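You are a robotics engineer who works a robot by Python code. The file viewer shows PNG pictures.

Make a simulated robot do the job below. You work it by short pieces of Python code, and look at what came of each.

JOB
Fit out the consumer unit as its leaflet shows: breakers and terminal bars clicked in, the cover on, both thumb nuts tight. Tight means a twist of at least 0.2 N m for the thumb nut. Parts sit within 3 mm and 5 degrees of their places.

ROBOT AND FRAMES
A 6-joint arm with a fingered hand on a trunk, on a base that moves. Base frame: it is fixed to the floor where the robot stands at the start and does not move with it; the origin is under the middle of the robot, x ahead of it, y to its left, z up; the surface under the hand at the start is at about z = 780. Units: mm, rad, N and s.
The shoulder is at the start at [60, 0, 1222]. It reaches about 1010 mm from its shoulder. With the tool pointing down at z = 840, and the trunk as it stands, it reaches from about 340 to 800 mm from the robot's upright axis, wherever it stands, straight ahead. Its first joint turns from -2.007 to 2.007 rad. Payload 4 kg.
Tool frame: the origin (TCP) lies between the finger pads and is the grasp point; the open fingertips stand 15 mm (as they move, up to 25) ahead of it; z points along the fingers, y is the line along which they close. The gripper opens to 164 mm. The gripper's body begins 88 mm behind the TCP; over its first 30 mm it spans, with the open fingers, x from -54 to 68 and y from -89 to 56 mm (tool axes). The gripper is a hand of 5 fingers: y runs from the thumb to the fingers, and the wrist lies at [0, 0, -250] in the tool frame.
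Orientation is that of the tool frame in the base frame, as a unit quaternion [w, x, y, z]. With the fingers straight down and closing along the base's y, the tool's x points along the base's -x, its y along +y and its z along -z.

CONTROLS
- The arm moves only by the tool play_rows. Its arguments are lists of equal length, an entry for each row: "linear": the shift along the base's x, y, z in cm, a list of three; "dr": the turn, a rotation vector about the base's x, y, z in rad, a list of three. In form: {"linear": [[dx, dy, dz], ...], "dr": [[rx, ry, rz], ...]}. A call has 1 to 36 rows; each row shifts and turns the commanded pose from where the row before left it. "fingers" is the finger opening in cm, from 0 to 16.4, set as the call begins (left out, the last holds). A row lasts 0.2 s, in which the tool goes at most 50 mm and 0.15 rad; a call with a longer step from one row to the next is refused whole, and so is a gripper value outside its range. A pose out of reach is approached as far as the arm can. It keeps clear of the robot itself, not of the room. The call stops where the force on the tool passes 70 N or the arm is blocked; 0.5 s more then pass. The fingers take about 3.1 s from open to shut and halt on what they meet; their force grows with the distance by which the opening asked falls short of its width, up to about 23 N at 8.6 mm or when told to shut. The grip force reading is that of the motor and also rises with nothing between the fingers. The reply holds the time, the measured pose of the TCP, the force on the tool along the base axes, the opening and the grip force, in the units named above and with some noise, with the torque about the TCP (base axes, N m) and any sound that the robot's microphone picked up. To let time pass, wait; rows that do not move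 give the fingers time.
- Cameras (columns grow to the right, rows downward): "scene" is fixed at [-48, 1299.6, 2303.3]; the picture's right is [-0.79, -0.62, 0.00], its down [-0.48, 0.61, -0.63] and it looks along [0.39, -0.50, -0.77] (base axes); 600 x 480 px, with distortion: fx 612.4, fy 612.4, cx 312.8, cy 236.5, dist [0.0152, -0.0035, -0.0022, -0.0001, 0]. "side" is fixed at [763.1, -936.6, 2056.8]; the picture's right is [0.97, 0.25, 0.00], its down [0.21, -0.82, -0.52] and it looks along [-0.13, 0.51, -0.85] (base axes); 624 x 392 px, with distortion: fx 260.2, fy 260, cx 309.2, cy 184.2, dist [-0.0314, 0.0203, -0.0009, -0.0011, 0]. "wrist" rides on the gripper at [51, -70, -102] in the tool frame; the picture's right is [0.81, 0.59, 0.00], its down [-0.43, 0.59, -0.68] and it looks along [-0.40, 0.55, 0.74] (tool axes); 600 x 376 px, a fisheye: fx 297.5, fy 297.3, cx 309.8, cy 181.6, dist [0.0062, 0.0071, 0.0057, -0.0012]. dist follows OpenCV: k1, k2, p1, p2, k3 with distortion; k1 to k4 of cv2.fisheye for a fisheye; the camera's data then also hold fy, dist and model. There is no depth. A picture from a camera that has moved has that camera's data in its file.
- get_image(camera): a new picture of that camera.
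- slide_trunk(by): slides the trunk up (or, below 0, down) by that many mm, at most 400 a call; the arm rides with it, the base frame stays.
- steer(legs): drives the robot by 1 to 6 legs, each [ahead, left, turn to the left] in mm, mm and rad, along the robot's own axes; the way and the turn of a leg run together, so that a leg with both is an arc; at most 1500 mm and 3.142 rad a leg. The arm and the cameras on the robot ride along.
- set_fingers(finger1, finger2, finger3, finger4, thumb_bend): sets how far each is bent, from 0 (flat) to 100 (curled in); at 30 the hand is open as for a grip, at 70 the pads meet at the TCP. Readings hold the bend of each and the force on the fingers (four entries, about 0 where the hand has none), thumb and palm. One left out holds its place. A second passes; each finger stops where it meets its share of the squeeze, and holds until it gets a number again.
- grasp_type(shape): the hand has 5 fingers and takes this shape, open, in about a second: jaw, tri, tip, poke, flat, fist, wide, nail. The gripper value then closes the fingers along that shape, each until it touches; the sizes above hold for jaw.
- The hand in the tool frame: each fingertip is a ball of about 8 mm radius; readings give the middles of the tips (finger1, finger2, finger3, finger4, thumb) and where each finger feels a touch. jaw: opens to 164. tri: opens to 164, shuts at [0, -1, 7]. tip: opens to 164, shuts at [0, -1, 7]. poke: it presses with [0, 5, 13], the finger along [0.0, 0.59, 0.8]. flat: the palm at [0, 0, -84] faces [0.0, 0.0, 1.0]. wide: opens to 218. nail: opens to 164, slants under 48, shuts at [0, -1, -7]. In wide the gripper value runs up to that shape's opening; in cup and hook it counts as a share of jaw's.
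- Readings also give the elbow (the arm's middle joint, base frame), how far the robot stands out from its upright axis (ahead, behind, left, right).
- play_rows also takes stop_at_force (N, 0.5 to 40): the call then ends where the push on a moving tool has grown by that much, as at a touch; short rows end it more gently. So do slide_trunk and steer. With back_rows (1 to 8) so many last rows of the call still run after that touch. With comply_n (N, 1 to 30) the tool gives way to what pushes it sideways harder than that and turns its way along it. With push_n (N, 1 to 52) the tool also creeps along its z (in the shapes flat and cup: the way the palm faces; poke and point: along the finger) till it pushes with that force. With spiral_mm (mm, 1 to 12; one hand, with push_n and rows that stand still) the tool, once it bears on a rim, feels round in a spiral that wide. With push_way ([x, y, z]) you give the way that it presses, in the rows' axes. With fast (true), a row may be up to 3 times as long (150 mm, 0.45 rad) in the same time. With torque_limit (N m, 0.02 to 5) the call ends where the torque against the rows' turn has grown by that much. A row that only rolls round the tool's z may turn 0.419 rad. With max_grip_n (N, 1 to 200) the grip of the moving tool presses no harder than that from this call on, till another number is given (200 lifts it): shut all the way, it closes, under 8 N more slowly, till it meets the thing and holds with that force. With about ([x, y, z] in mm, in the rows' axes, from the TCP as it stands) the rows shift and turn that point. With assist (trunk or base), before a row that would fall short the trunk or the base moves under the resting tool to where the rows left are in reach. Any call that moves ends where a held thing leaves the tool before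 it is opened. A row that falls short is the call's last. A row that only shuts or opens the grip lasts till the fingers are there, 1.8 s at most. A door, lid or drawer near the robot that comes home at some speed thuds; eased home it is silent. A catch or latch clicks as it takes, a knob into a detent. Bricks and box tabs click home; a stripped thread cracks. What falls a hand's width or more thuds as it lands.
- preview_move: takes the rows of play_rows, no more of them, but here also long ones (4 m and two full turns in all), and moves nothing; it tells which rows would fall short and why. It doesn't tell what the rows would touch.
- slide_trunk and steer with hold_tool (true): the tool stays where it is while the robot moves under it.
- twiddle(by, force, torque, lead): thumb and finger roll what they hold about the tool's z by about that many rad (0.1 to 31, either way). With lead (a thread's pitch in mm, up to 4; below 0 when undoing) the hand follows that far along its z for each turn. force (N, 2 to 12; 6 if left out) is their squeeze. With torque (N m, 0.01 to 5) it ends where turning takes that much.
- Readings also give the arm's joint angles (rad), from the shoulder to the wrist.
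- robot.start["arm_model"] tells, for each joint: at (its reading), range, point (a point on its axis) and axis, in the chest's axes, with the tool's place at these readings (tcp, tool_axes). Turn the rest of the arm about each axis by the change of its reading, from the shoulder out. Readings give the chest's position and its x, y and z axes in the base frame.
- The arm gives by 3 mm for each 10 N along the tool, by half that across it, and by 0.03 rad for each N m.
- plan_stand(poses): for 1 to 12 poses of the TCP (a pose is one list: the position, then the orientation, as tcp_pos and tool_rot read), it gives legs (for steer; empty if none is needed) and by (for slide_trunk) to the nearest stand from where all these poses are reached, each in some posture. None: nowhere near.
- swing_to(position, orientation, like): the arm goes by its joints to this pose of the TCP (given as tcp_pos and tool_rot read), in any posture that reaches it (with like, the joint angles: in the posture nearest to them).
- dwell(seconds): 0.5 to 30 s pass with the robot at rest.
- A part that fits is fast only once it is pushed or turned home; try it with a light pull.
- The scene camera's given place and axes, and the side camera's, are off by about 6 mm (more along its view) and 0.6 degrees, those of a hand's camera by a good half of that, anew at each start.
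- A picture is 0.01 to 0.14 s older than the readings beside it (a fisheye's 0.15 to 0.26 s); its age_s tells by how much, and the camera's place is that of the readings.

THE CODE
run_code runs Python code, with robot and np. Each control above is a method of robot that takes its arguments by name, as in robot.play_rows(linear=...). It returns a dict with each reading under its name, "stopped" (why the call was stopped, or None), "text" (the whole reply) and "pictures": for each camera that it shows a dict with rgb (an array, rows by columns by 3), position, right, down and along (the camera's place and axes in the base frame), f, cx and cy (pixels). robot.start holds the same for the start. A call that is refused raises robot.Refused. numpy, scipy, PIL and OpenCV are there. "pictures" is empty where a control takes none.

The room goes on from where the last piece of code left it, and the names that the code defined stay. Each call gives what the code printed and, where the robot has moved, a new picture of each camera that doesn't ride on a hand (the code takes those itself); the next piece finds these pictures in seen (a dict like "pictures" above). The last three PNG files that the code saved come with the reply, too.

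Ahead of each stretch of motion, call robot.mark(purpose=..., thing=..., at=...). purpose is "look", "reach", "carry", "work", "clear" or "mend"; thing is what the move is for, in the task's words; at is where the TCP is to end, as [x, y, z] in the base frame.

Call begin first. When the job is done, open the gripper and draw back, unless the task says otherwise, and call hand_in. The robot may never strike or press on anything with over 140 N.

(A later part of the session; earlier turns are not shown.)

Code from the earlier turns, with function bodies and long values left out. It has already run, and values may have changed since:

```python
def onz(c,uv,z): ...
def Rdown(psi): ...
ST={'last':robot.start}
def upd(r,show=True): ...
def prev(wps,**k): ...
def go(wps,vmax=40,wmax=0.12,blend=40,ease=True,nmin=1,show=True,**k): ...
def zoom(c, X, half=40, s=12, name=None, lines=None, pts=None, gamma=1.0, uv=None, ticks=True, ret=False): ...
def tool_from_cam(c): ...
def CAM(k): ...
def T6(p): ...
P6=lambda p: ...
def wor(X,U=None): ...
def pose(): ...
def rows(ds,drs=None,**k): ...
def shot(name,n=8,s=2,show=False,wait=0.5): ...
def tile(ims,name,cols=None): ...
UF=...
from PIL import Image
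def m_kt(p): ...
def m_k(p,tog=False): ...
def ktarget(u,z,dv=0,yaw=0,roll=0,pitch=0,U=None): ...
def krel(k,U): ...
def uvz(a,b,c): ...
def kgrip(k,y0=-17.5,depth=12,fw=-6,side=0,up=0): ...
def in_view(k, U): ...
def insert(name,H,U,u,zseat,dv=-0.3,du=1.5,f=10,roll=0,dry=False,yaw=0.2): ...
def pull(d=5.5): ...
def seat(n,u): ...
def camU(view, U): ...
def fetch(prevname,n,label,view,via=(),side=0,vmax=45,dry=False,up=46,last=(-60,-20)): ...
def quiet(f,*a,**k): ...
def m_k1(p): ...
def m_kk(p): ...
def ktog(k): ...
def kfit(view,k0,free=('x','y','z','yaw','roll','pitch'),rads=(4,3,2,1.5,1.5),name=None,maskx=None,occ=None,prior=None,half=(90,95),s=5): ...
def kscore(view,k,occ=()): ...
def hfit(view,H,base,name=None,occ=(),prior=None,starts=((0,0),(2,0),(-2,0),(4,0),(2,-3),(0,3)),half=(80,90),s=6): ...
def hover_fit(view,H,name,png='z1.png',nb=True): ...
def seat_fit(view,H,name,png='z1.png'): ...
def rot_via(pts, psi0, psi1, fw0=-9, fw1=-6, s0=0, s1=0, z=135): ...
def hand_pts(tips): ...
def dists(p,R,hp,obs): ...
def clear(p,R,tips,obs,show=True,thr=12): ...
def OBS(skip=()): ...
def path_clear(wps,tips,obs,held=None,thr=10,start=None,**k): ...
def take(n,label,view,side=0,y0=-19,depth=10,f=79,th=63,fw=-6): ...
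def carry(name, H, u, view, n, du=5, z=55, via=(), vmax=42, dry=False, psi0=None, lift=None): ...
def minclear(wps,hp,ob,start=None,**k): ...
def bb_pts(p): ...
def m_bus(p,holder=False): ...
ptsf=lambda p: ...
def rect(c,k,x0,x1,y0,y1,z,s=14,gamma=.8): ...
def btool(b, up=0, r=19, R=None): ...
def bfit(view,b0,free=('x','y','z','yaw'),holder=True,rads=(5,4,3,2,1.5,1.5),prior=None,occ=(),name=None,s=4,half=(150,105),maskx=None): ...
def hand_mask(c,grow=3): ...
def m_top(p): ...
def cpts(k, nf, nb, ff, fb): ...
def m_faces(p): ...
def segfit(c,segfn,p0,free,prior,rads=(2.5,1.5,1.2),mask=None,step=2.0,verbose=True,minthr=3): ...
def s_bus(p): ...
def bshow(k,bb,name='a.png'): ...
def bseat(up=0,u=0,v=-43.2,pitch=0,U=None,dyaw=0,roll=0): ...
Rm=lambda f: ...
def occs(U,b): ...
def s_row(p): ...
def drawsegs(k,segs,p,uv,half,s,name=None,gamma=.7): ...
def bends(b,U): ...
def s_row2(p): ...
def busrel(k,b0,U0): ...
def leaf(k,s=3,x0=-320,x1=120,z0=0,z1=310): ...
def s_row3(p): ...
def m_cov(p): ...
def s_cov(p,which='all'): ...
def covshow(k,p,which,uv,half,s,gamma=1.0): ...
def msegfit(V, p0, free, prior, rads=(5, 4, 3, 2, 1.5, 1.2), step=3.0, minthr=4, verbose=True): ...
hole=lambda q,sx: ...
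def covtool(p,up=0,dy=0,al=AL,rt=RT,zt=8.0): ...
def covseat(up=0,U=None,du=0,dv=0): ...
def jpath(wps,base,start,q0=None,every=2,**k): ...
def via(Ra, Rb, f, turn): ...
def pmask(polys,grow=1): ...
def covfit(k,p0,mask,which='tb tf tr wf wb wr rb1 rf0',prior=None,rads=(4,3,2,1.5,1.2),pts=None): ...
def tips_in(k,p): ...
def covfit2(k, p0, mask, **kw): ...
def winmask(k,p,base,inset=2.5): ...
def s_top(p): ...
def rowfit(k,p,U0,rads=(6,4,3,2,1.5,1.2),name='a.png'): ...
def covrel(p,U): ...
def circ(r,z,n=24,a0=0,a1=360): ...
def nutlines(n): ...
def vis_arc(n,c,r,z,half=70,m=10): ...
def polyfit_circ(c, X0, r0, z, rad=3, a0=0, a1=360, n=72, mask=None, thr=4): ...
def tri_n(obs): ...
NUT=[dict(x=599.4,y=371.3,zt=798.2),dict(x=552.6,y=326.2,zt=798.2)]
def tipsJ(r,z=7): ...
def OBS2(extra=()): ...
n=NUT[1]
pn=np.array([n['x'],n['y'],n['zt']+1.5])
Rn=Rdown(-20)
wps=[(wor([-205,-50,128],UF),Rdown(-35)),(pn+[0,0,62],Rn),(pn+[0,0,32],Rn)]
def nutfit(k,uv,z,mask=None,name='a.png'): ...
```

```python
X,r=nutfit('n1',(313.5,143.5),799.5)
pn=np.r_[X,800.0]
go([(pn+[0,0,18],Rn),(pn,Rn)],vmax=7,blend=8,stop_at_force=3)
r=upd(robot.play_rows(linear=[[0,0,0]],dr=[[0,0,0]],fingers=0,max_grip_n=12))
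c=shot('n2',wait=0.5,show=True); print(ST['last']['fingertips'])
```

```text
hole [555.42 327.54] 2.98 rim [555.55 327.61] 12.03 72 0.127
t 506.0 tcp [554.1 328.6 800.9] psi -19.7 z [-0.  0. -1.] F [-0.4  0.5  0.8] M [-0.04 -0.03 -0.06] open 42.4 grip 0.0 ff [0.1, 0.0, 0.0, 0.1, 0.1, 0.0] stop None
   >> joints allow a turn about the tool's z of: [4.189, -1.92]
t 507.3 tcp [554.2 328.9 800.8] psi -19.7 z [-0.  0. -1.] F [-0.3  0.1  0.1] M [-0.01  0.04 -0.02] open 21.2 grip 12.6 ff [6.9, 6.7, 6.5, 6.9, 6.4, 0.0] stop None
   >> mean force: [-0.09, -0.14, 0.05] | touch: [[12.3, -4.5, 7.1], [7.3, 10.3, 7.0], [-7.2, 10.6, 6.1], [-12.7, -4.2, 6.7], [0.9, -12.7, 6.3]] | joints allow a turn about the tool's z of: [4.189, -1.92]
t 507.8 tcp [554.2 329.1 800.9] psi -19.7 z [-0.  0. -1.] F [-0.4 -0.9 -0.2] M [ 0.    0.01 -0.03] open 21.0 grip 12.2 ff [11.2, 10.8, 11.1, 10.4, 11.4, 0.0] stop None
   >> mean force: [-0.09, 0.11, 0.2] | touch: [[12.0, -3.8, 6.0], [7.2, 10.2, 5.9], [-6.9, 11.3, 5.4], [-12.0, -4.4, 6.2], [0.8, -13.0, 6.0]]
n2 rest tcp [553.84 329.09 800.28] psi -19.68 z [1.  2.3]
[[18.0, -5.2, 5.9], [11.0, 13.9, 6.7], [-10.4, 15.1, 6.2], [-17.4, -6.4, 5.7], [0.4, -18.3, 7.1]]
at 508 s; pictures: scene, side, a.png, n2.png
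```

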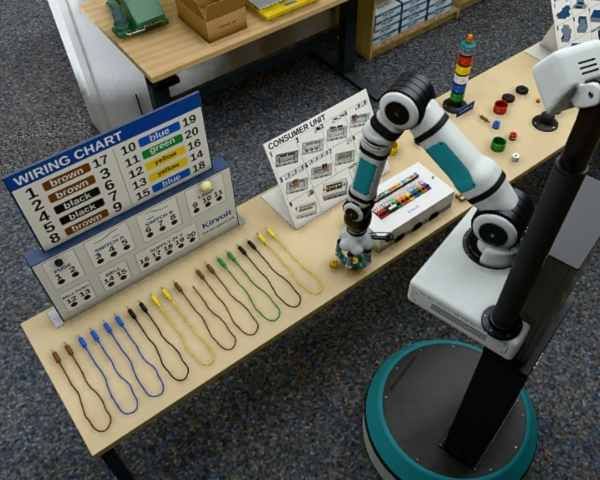

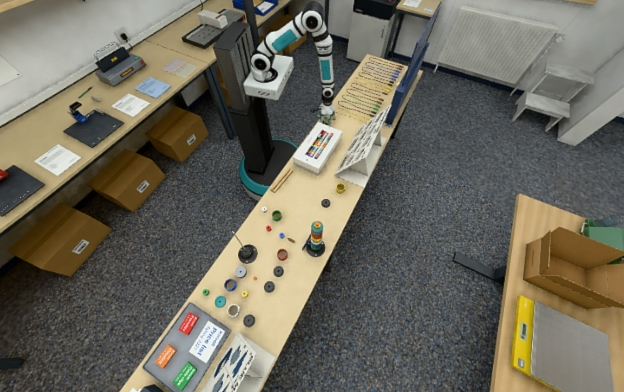

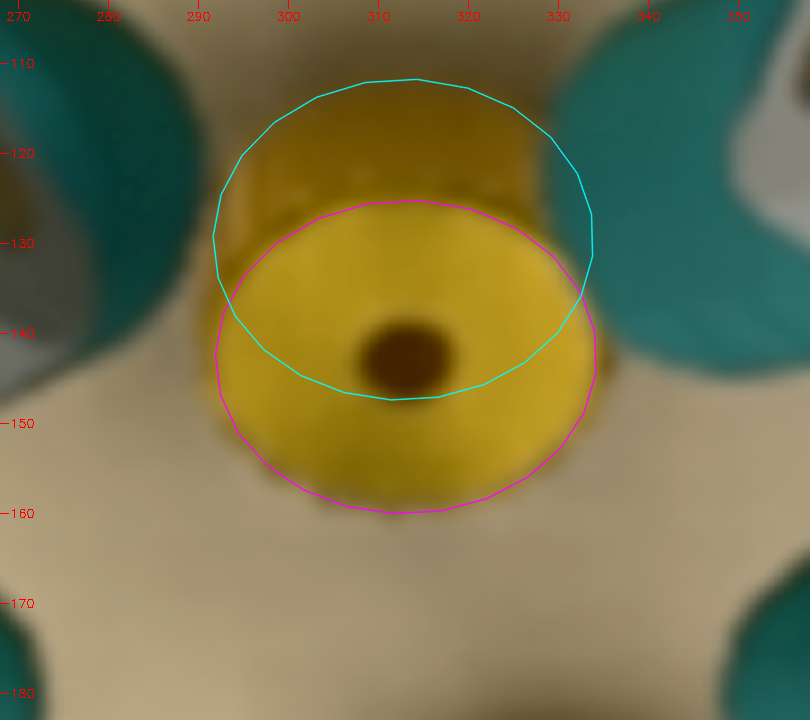

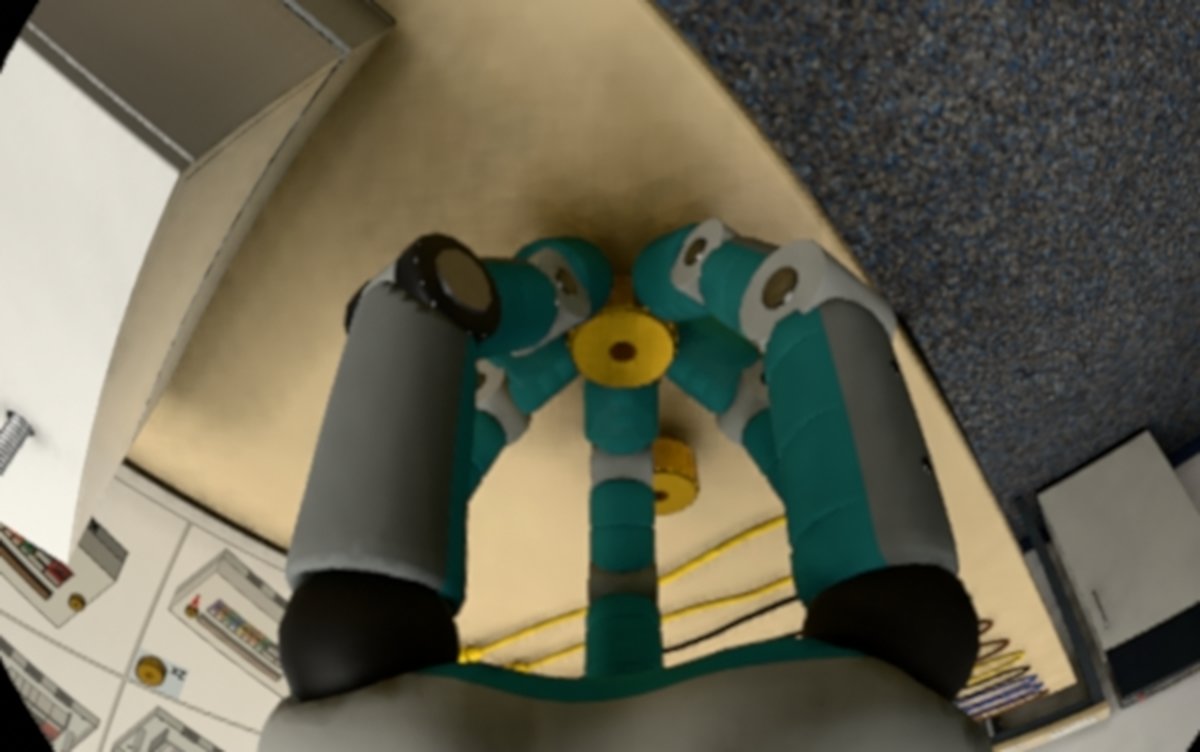

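```python
c=CAM('n2'); pt,Rt=tool_from_cam(c)
for z in(798.5,799.5,800.5):
    X,r,_,_=polyfit_circ(c,onz(c,(311,175.3),z),12,z,rad=2); print(z,round(r,2),(Rt.T@(np.r_[X,z]-pt)).round(2))
sL=wor([-143,0.8,89],UF); RsL=Rdown(62)
robot.mark(purpose='carry',thing='thumb nut',at=[float(a) for a in sL+[0,0,10]])
wps=[(wor([-247,-67,95],UF),Rdown(5)),(wor([-205,-38,140],UF),Rdown(35)),(sL+[0,0,47],RsL)]
path_clear(wps,tipsJ(19),OBS2(NUT[:1]),thr=25,vmax=22,wmax=.13,blend=35)
prev(wps)
go(wps,vmax=22,wmax=.13,blend=35)
c=shot('n3',wait=0.5,show=True); print(ST['last']['fingertips'],ST['last']['joint angles'])
```

```text
798.5 12.32 [-1.82  2.87  1.79]
799.5 12.2 [-1.31  2.16  0.79]
800.5 12.09 [-0.8   1.44 -0.21]
path: [('nut0', 'f3', 12.2, 0)] of 13
14 rows: every row is in reach
fingertips at the last pose, as now bent (base frame): [[593.0, 190.0, 910.0], [580.0, 205.0, 910.0], [589.0, 225.0, 910.0], [610.0, 220.0, 910.0], [613.0, 199.0, 910.0]]
t 510.8 tcp [598.5 207.8 915.1] psi 61.8 z [ 0.  0. -1.] F [ 0.1 -0.9 -0.7] M [-0.01  0.    0.  ] open 22.0 grip 12.2 ff [12.6, 10.6, 11.3, 10.7, 12.3, 0.0] stop None
   >> touch: [[11.7, -3.7, 6.1], [7.0, 10.8, 5.8], [-6.1, 10.4, 6.1], [-12.1, -3.8, 5.8], [1.4, -13.1, 5.9]] | joints allow a turn about the tool's z of: [5.76, -0.175]
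t 511.3 tcp [598.5 208.  914.9] psi 61.7 z [ 0. -0. -1.] F [-0.6  0.4 -0.6] M [-0.02  0.    0.  ] open 22.0 grip 12.3 ff [12.6, 10.6, 11.3, 10.6, 12.3, 0.0] stop None
   >> mean force: [-0.53, 0.13, 0.01] | touch: [[12.6, -3.8, 6.1], [6.2, 11.5, 6.0], [-7.3, 10.2, 5.7], [-12.4, -4.4, 6.4], [1.0, -13.3, 6.0]]
n3 rest tcp [598.67 207.25 915.54] psi 61.58 z [-0.3 -0.9]
[[17.8, -5.3, 6.0], [11.2, 14.2, 6.7], [-10.4, 15.1, 6.2], [-17.4, -6.4, 5.7], [0.4, -18.3, 7.1]] [0.183, 0.499, 0.0, 2.18, -0.003, 0.461, -2.829]
at 511 s; pictures: scene, side, n3.png
```

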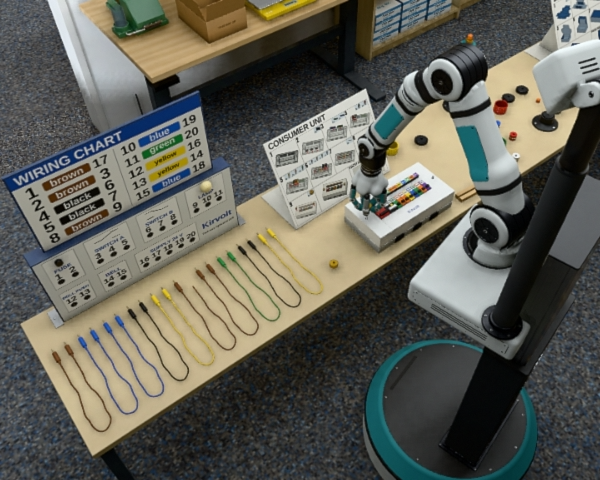

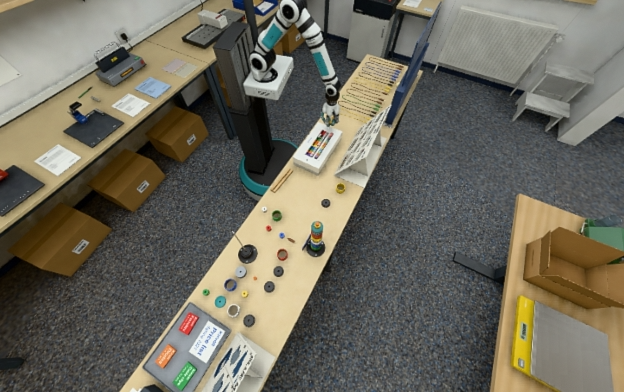

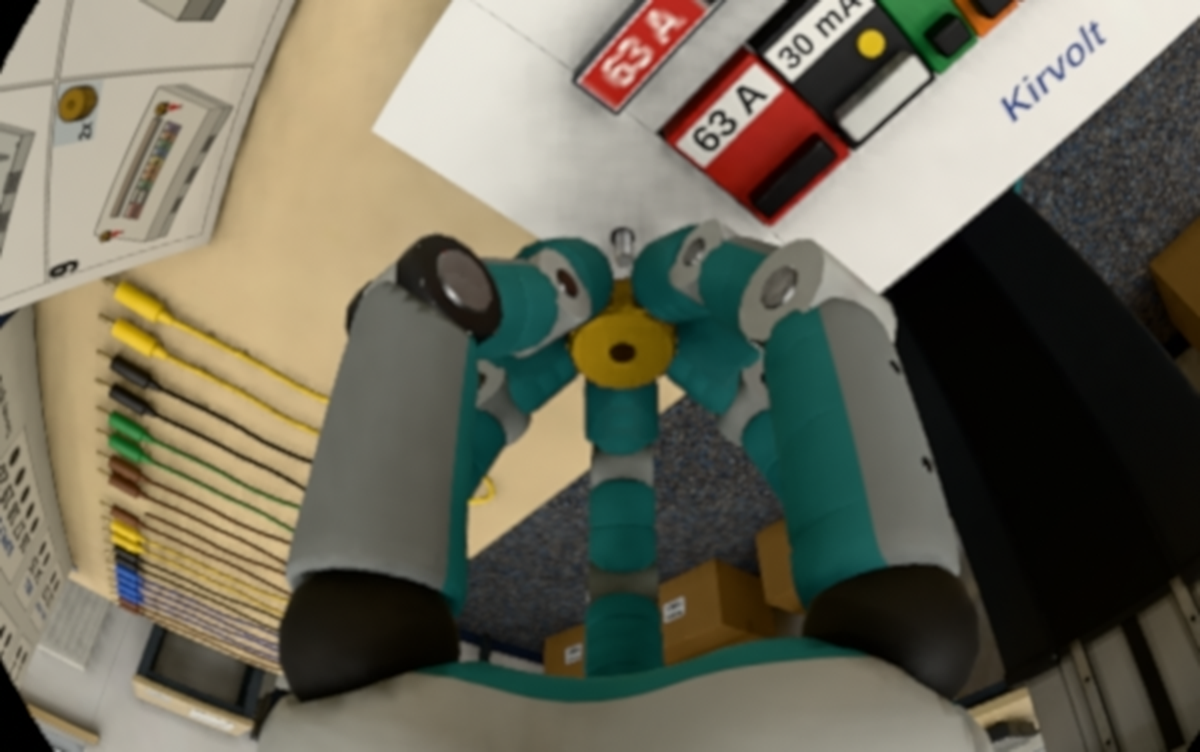

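```python
MJ=pmask([[(140,290),(150,215),(170,160),(178,140),(197,135),(203,120),(222,115),(245,128),(262,120),(285,116),(305,125),(308,140),(315,140),(317,128),(335,114),(360,107),(385,117),(410,120),(432,140),(450,160),(470,230),(484,300),(490,376),(130,376)]],2)
def studfit(k,sx,p0,which,name='a.png',rads=(8,6,4,3,2,1.5,1.2)):
    p=covfit(k,p0,MJ,which=which,rads=rads,prior=dict(roll=.5,pitch=.5,yaw=1)); t,Rc=T6(P6(p)); c=CAM(k); pt,Rt=tool_from_cam(c)
    h=t+Rc@hole(p,sx); print('hole in tool',(Rt.T@(h-pt)).round(2),'world',h.round(2))
    L_=[(h+a,h+b,(0,255,255)) for a,b in circ(3.7,0,12)]+[(h+a,h+b) for a,b in circ(2.3,13,12)]
    tile([covshow(k,p,which,(300,110),(290,110),3),np.hstack([zoom(c,h+[0,0,6],(17,15),22,lines=L_),zoom(c,h+[0,0,6],(17,15),22)])],name,1); return p,h
cvn3,hL=studfit('n3',-1,covseat(up=1.5,dv=1),'tb tf tl rb1 rl')
```

```text
cost 2.0 x=560.76(0.50) y=71.65(0.75) z=808.19(0.83) yaw=-104.10(0.26) roll=-0.09(0.27) pitch=-0.09(0.29) off: []
[[ 0. -0. -0. -0.  0.  0.]]
hole in tool [-1.54  3.91 58.78] world [595.94 210.41 856.76]
at 511 s; pictures: a.png
```

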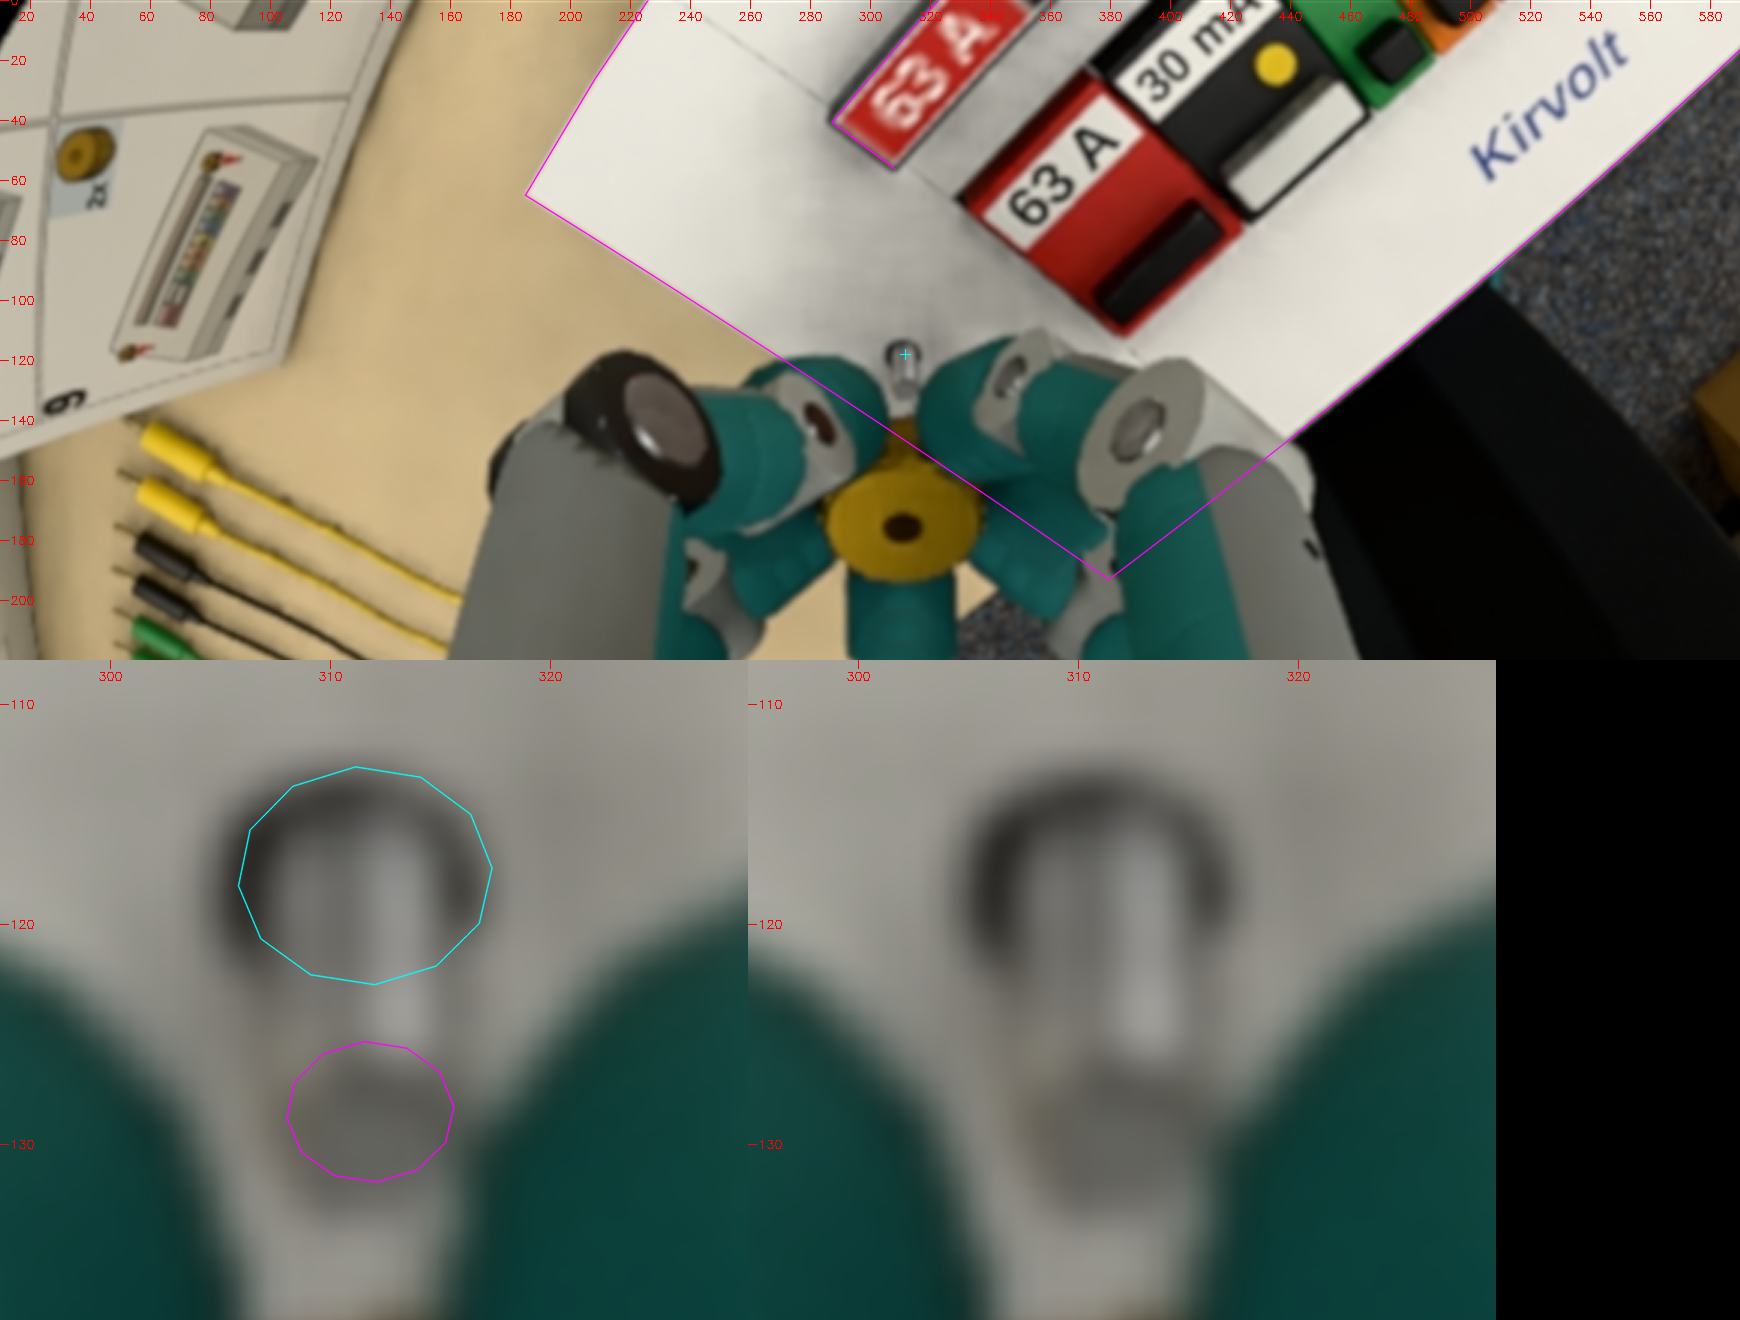

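```python
c=CAM('n3'); pt,Rt=tool_from_cam(c)
st=onz(c,(311.8,129.7),hL[2]+13); print(Rt.T@(st-pt))
d=st-(pt+Rt@[-0.5,0.9,0]); d[2]=0; print(d)
ST['zc']=hL[2]
rows([d*.5+[0,0,-4],d*.5+[0,0,-7],[0,0,-6],[0,0,-3]])
r=rows([[0,0,-2]]*11,stop_at_force=2.5)
c=shot('n4',wait=0.5,show=True); print(ST['last']['fingertips'])
```

```text
[-2.02  4.58 45.78]
[-2.53  3.05  0.  ]
t 512.4 tcp [596.2 210.4 894.1] psi 61.7 z [ 0. -0. -1.] F [ 0.8  0.8 -0.5] M [0.01 0.04 0.01] open 22.0 grip 12.3 ff [12.8, 10.5, 11.3, 10.8, 12.3, 0.0] stop None
   >> touch: [[11.7, -4.6, 6.0], [7.4, 9.7, 6.3], [-7.6, 10.4, 6.0], [-12.2, -4.5, 6.2], [2.3, -12.6, 6.7]] | joints allow a turn about the tool's z of: [5.76, -0.175]
t 514.1 tcp [594.8 209.3 888. ] psi 61.7 z [ 0. -0. -1.] F [ 1.1 -0.7 -0.4] M [ 0.02 -0.03 -0.06] open 22.0 grip 11.8 ff [12.9, 10.3, 11.0, 10.7, 12.5, 0.1] stop stopped in row 6: the force on the tool changed by as much as was asked; the commanded pose now lies on the row's line, as far along as the tool got
   >> touch: [[12.4, -5.7, 6.0], [6.7, 10.3, 6.1], [-6.7, 11.6, 5.9], [-11.7, -4.0, 5.8], [1.7, -12.8, 5.5]] | joints allow a turn about the tool's z of: [5.76, -0.175] | stopped in row 6: the force on the tool changed by as much as was asked; the commanded pose now lies on the row's line, as far along as the tool got
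t 514.6 tcp [595.3 210.9 888.4] psi 61.7 z [ 0. -0. -1.] F [ 0.7  1.  -0.4] M [0.01 0.01 0.  ] open 22.0 grip 11.9 ff [12.7, 10.3, 11.1, 11.0, 12.4, 0.0] stop None
   >> mean force: [0.18, 0.05, -0.32] | touch: [[12.5, -4.8, 6.8], [6.5, 9.3, 6.6], [-6.7, 12.3, 5.9], [-12.7, -4.1, 6.6], [1.6, -12.6, 5.8]]
n4 rest tcp [594.88 211.02 888.37] psi 61.68 z [-1.7 -2.5]
[[17.8, -5.3, 6.0], [11.2, 14.2, 6.7], [-10.4, 15.1, 6.2], [-17.4, -6.4, 5.7], [0.4, -18.3, 7.1]]
at 515 s; pictures: scene, side, n4.png
```

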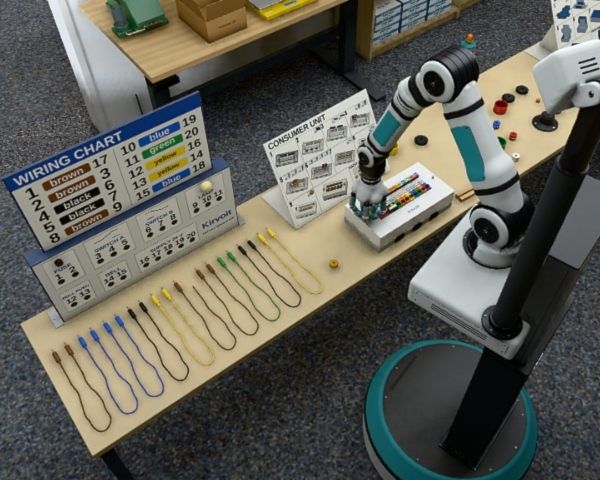

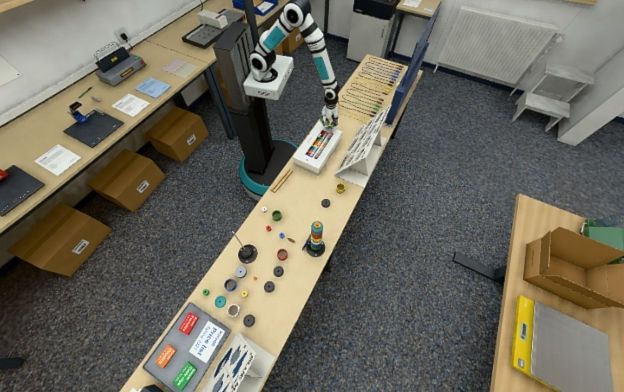

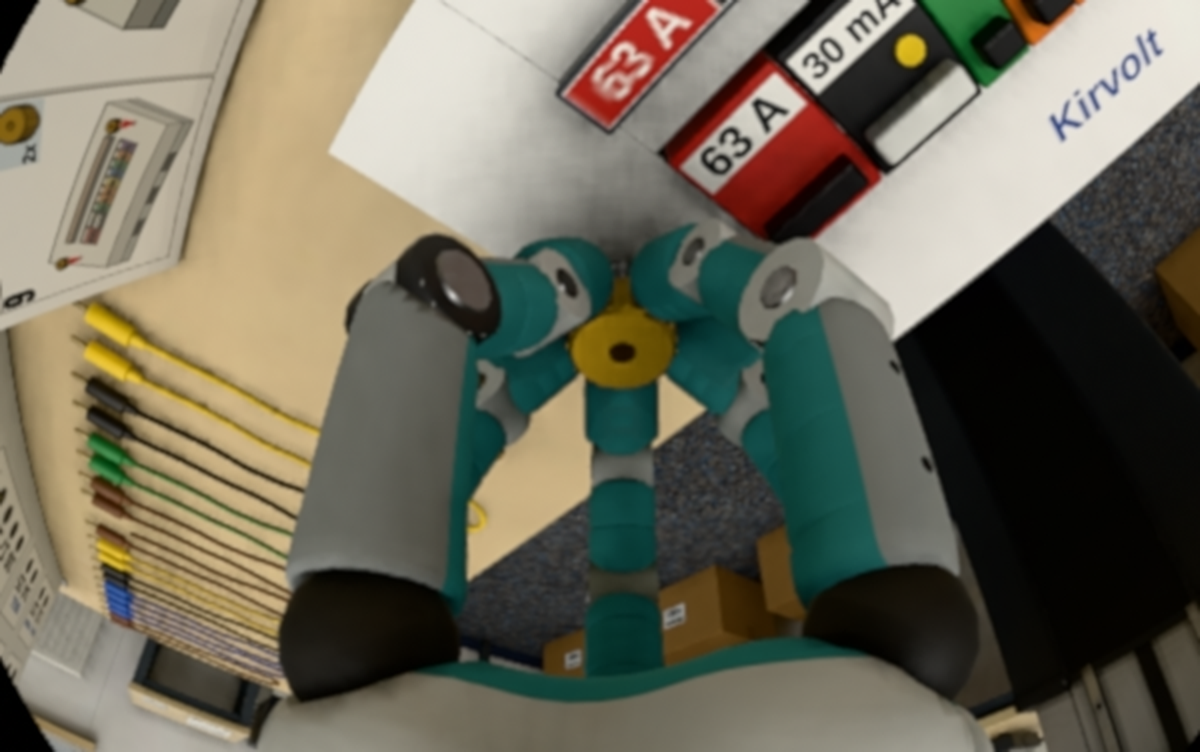

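```python
cvn4,hL4=studfit('n4',-1,cvn3,'tb tf tl rb1 rl',rads=(5,4,3,2,1.5,1.2))
c=CAM('n4'); pt,Rt=tool_from_cam(c); print(Rt.T@(st+(hL4-hL)-pt))
X,r,_,_=polyfit_circ(c,onz(c,(311,175.3),pt[2]+1),12,pt[2]+1,rad=2); print(round(r,2),(Rt.T@(np.r_[X,pt[2]+1]-pt)).round(2))
```

```text
cost 1.0 x=560.34(0.52) y=71.97(0.81) z=808.26(0.78) yaw=-104.02(0.28) roll=-0.14(0.24) pitch=-0.09(0.29) off: []
[[ 0. -0. -0. -0.  0.  0.]]
hole in tool [-0.1  -0.55 31.54] world [595.36 210.78 856.83]
[-0.56  0.13 18.54]
11.94 [-0.7   1.02 -1.  ]
at 515 s; pictures: a.png
```

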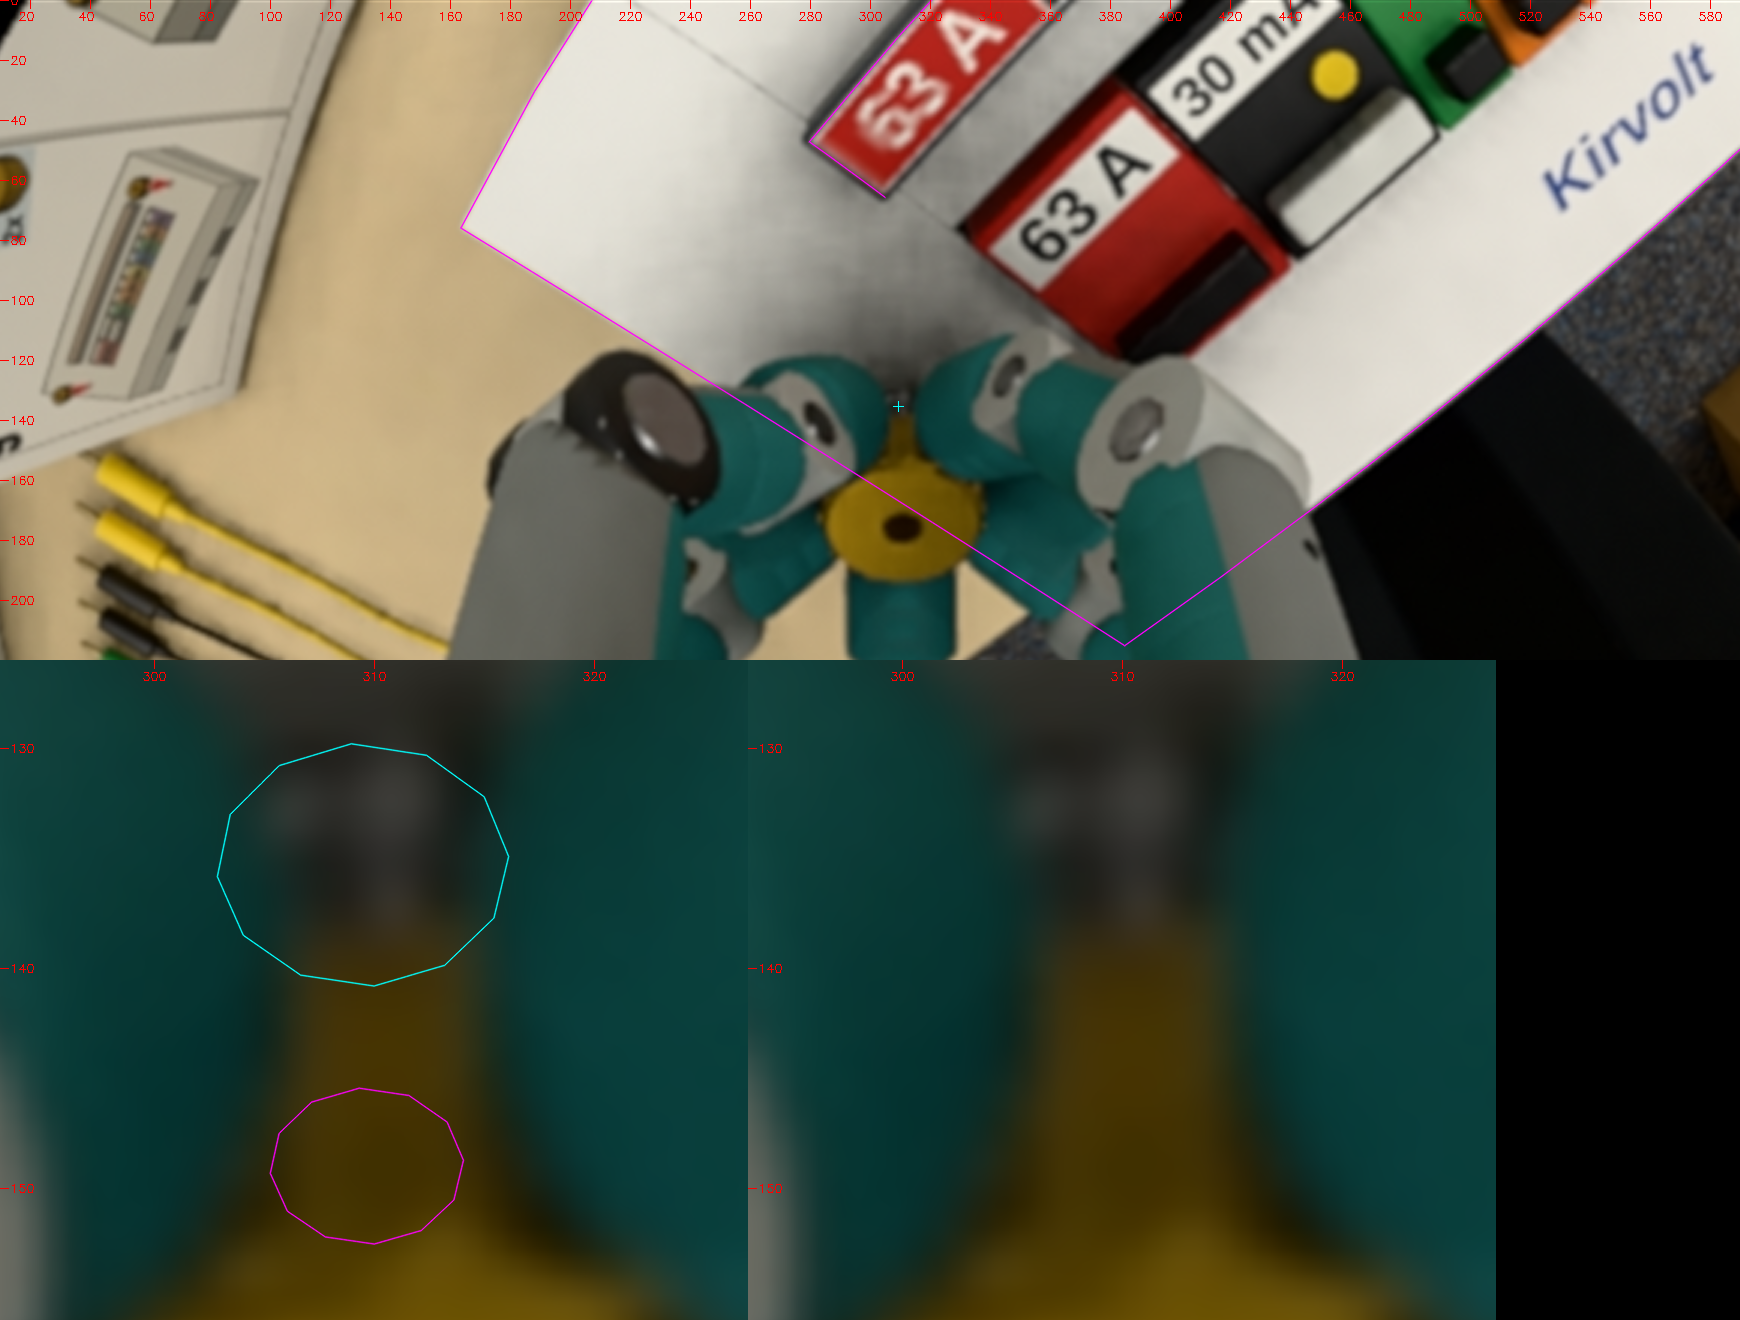

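```python
robot.mark(purpose='work',thing='thumb nut',at=[float(a) for a in np.r_[pt[:2],hL4[2]+20]])
d=Rt@[0.1,-0.7,0]; d[2]=0
r=rows([d*.5,d*.5,[0,0,0],[0,0,0],[0,0,0],[0,0,0]],push_n=5); print(r['text'])
```

```text
t 516.1 tcp [595.5 209.8 880.9] psi 61.7 z [ 0. -0. -1.] F [-0.5  2.4  0.1] M [ 0.05 -0.02  0.02] open 22.0 grip 11.5 ff [11.4, 10.1, 10.9, 11.0, 12.2, 0.0] stop None
   >> mean force: [0.32, 0.25, -0.62] | touch: [[11.9, -5.2, 5.9], [6.7, 10.3, 6.3], [-7.9, 10.3, 6.4], [-12.1, -4.0, 6.3], [1.0, -12.9, 6.0]] | joints allow a turn about the tool's z of: [5.76, -0.175]
time_s: 516.1
tcp_pos: [595.5, 209.8, 880.9]
tool_rot: [0.001, -0.513, 0.859, -0.001]
wrist_force: [-0.5, 2.4, 0.1]
mean force: [0.32, 0.25, -0.62]
moment: [0.05, -0.02, 0.02]
opening: 22.0
grip_force: 11.5
shape: jaw
bend: [65.0, 66.0, 65.0, 65.0, 64.0]
finger forces: [11.4, 10.1, 10.9, 11.0, 12.2, 0.0]
fingertips: [[17.8, -5.3, 6.0], [11.2, 14.2, 6.7], [-10.4, 15.1, 6.2], [-17.4, -6.4, 5.7], [0.4, -18.3, 7.1]]
touch: [[11.9, -5.2, 5.9], [6.7, 10.3, 6.3], [-7.9, 10.3, 6.4], [-12.1, -4.0, 6.3], [1.0, -12.9, 6.0]]
joint angles: [0.18, 0.586, 0.0, 2.171, -0.002, 0.382, -2.826]
elbow: [407.7, 242.5, 1490.2]
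joints allow a turn about the tool's z of: [5.76, -0.175]
trunk travel left (down, up): [-748.0, 242.0]
robot x, y, heading: [122.5, 284.7, -0.001]
stands out: [532.0, 349.0, 308.0, 310.0]
chest position: [127.0, 285.9, 1218.0]
chest axes: [[1.0, -0.0002, -0.0015], [0.0002, 1.0, -0.0006], [0.0015, 0.0006, 1.0]]
at 516 s; pictures: scene, side
```

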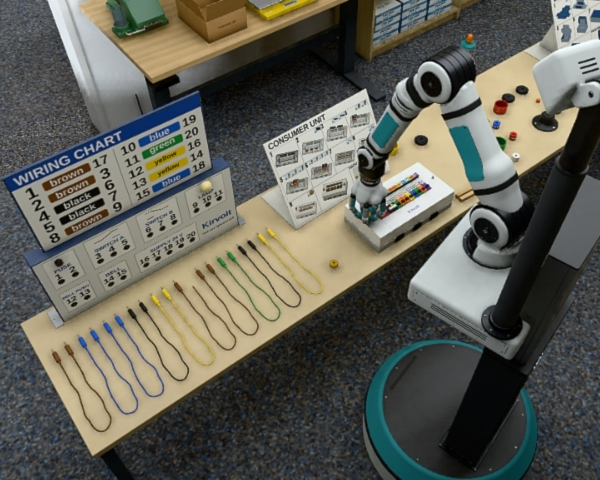

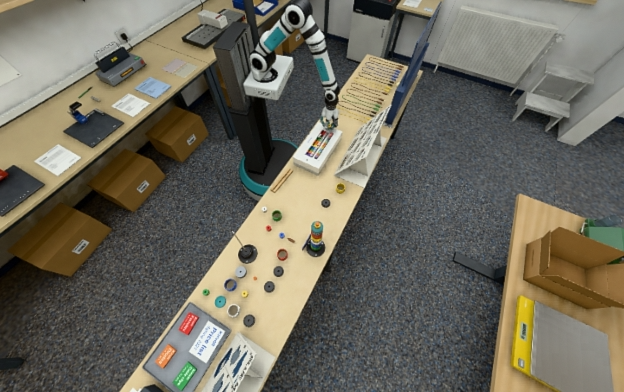

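```python
def turn_rows(total,step=0.3,lead0=0):
    n=int(np.ceil(abs(total)/step))+1; w=np.ones(n); w[0]=w[-1]=.5; w*=total/w.sum()
    return [[0,0,0]]*lead0+[[0,0,-float(a)] for a in w]
drs=turn_rows(5.65,0.3,2)
z0=ST['last']['tcp_pos'][2]
r=rows([[0,0,0]]*len(drs),drs,push_n=4,torque_limit=0.13,max_grip_n=7,fingers=0); print(r['text'])
c=shot('n5',wait=0,show=True)
```

```text
t 521.5 tcp [595.  210.3 880.2] psi 97.9 z [-0.01 -0.   -1.  ] F [-0.1  1.   4. ] M [0.05 0.01 0.03] open 20.4 grip 6.9 ff [7.1, 6.9, 6.2, 7.0, 8.1, 0.0] stop None
   >> touch: [[12.4, -4.7, 6.8], [7.9, 11.1, 6.7], [-6.8, 10.7, 6.6], [-12.6, -4.4, 7.1], [1.0, -12.5, 6.3]] | joints allow a turn about the tool's z of: [0.175, -5.76]
time_s: 521.5
tcp_pos: [595.0, 210.3, 880.2]
tool_rot: [0.003, 0.754, -0.657, -0.002]
wrist_force: [-0.1, 1.0, 4.0]
moment: [0.05, 0.01, 0.03]
opening: 20.4
grip_force: 6.9
shape: jaw
bend: [65.0, 65.0, 65.0, 65.0, 65.0]
finger forces: [7.1, 6.9, 6.2, 7.0, 8.1, 0.0]
fingertips: [[17.8, -6.8, 7.3], [10.2, 15.0, 6.6], [-11.2, 14.4, 6.5], [-16.3, -6.1, 6.7], [0.4, -18.3, 7.1]]
touch: [[12.4, -4.7, 6.8], [7.9, 11.1, 6.7], [-6.8, 10.7, 6.6], [-12.6, -4.4, 7.1], [1.0, -12.5, 6.3]]
joint angles: [0.178, 0.592, 0.0, 2.166, 0.0, 0.387, 2.826]
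elbow: [413.9, 243.5, 1492.3]
joints allow a turn about the tool's z of: [0.175, -5.76]
trunk travel left (down, up): [-748.0, 242.0]
robot x, y, heading: [122.5, 284.6, -0.001]
stands out: [573.0, 349.0, 308.0, 310.0]
chest position: [126.4, 285.9, 1218.1]
chest axes: [[1.0, -0.0003, -0.0011], [0.0003, 1.0, -0.0006], [0.0011, 0.0006, 1.0]]
n5 rest tcp [595.93 211.65 879.24] psi 97.78 z [-4.5 -2.5]
at 522 s; pictures: scene, side, n5.png
```

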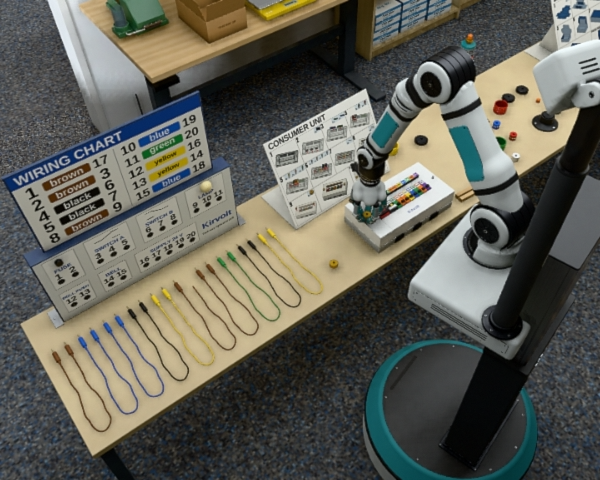

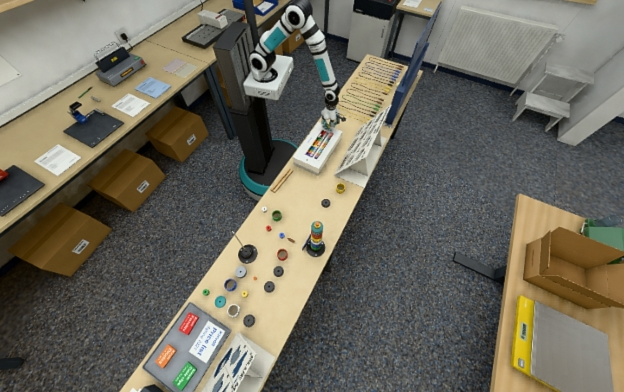

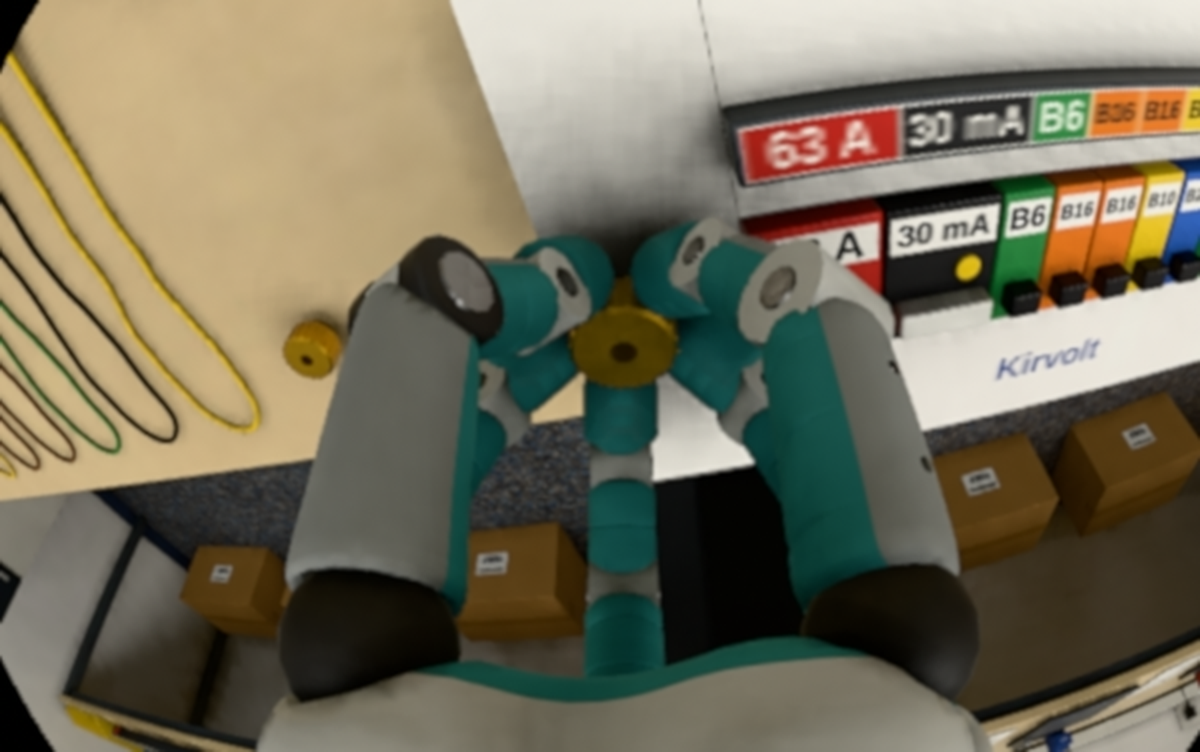

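```python
def nutheight(k,sx,p0,which,uv=(311.5,175.3),show=True):
    p=covfit(k,p0,MJ,which=which,rads=(6,4,3,2,1.5,1.2),prior=dict(roll=.4,pitch=.4,yaw=1)); t,Rc=T6(P6(p)); c=CAM(k); pt,Rt=tool_from_cam(c)
    h=t+Rc@hole(p,sx); z=pt[2]+1; X,r,_,_=polyfit_circ(c,onz(c,uv,z),12,z,rad=2.5)
    print('hole in tool',(Rt.T@(h-pt)).round(2),'nut',(Rt.T@(np.r_[X,z]-pt)).round(2),'r %.2f'%r,'top above cover %.2f'%(z-h[2]))
    if show: Image.fromarray(covshow(k,p,which,(300,188),(300,188),2.5)).save('a.png')
    return p
cvn5=nutheight('n5',-1,cvn4,'tf tl rb0 rb1 rf1 rl'); _=nutheight('n4',-1,cvn4,'tb tf tl rb1 rl',show=False)
```

```text
cost 14.5 x=560.26(0.35) y=71.29(0.36) z=809.54(0.46) yaw=-104.45(0.15) roll=0.35(0.19) pitch=-0.03(0.24) off: [(0, 3, 32, -1.3), (0, 5, 2, -1.0)]
[[ 0.  0. -0.  0. -0. -0.]]
hole in tool [ 1.72  0.14 20.99] nut [-0.54  1.24 -1.  ] r 11.88 top above cover 21.98
cost 0.8 x=560.32(0.48) y=71.99(0.75) z=808.24(0.71) yaw=-104.02(0.26) roll=-0.16(0.22) pitch=-0.08(0.26) off: []
[[ 0. -0.  0. -0.  0.  0.]]
hole in tool [-0.1  -0.55 31.54] nut [-0.7   1.02 -1.  ] r 11.94 top above cover 32.54
at 522 s; pictures: a.png
```

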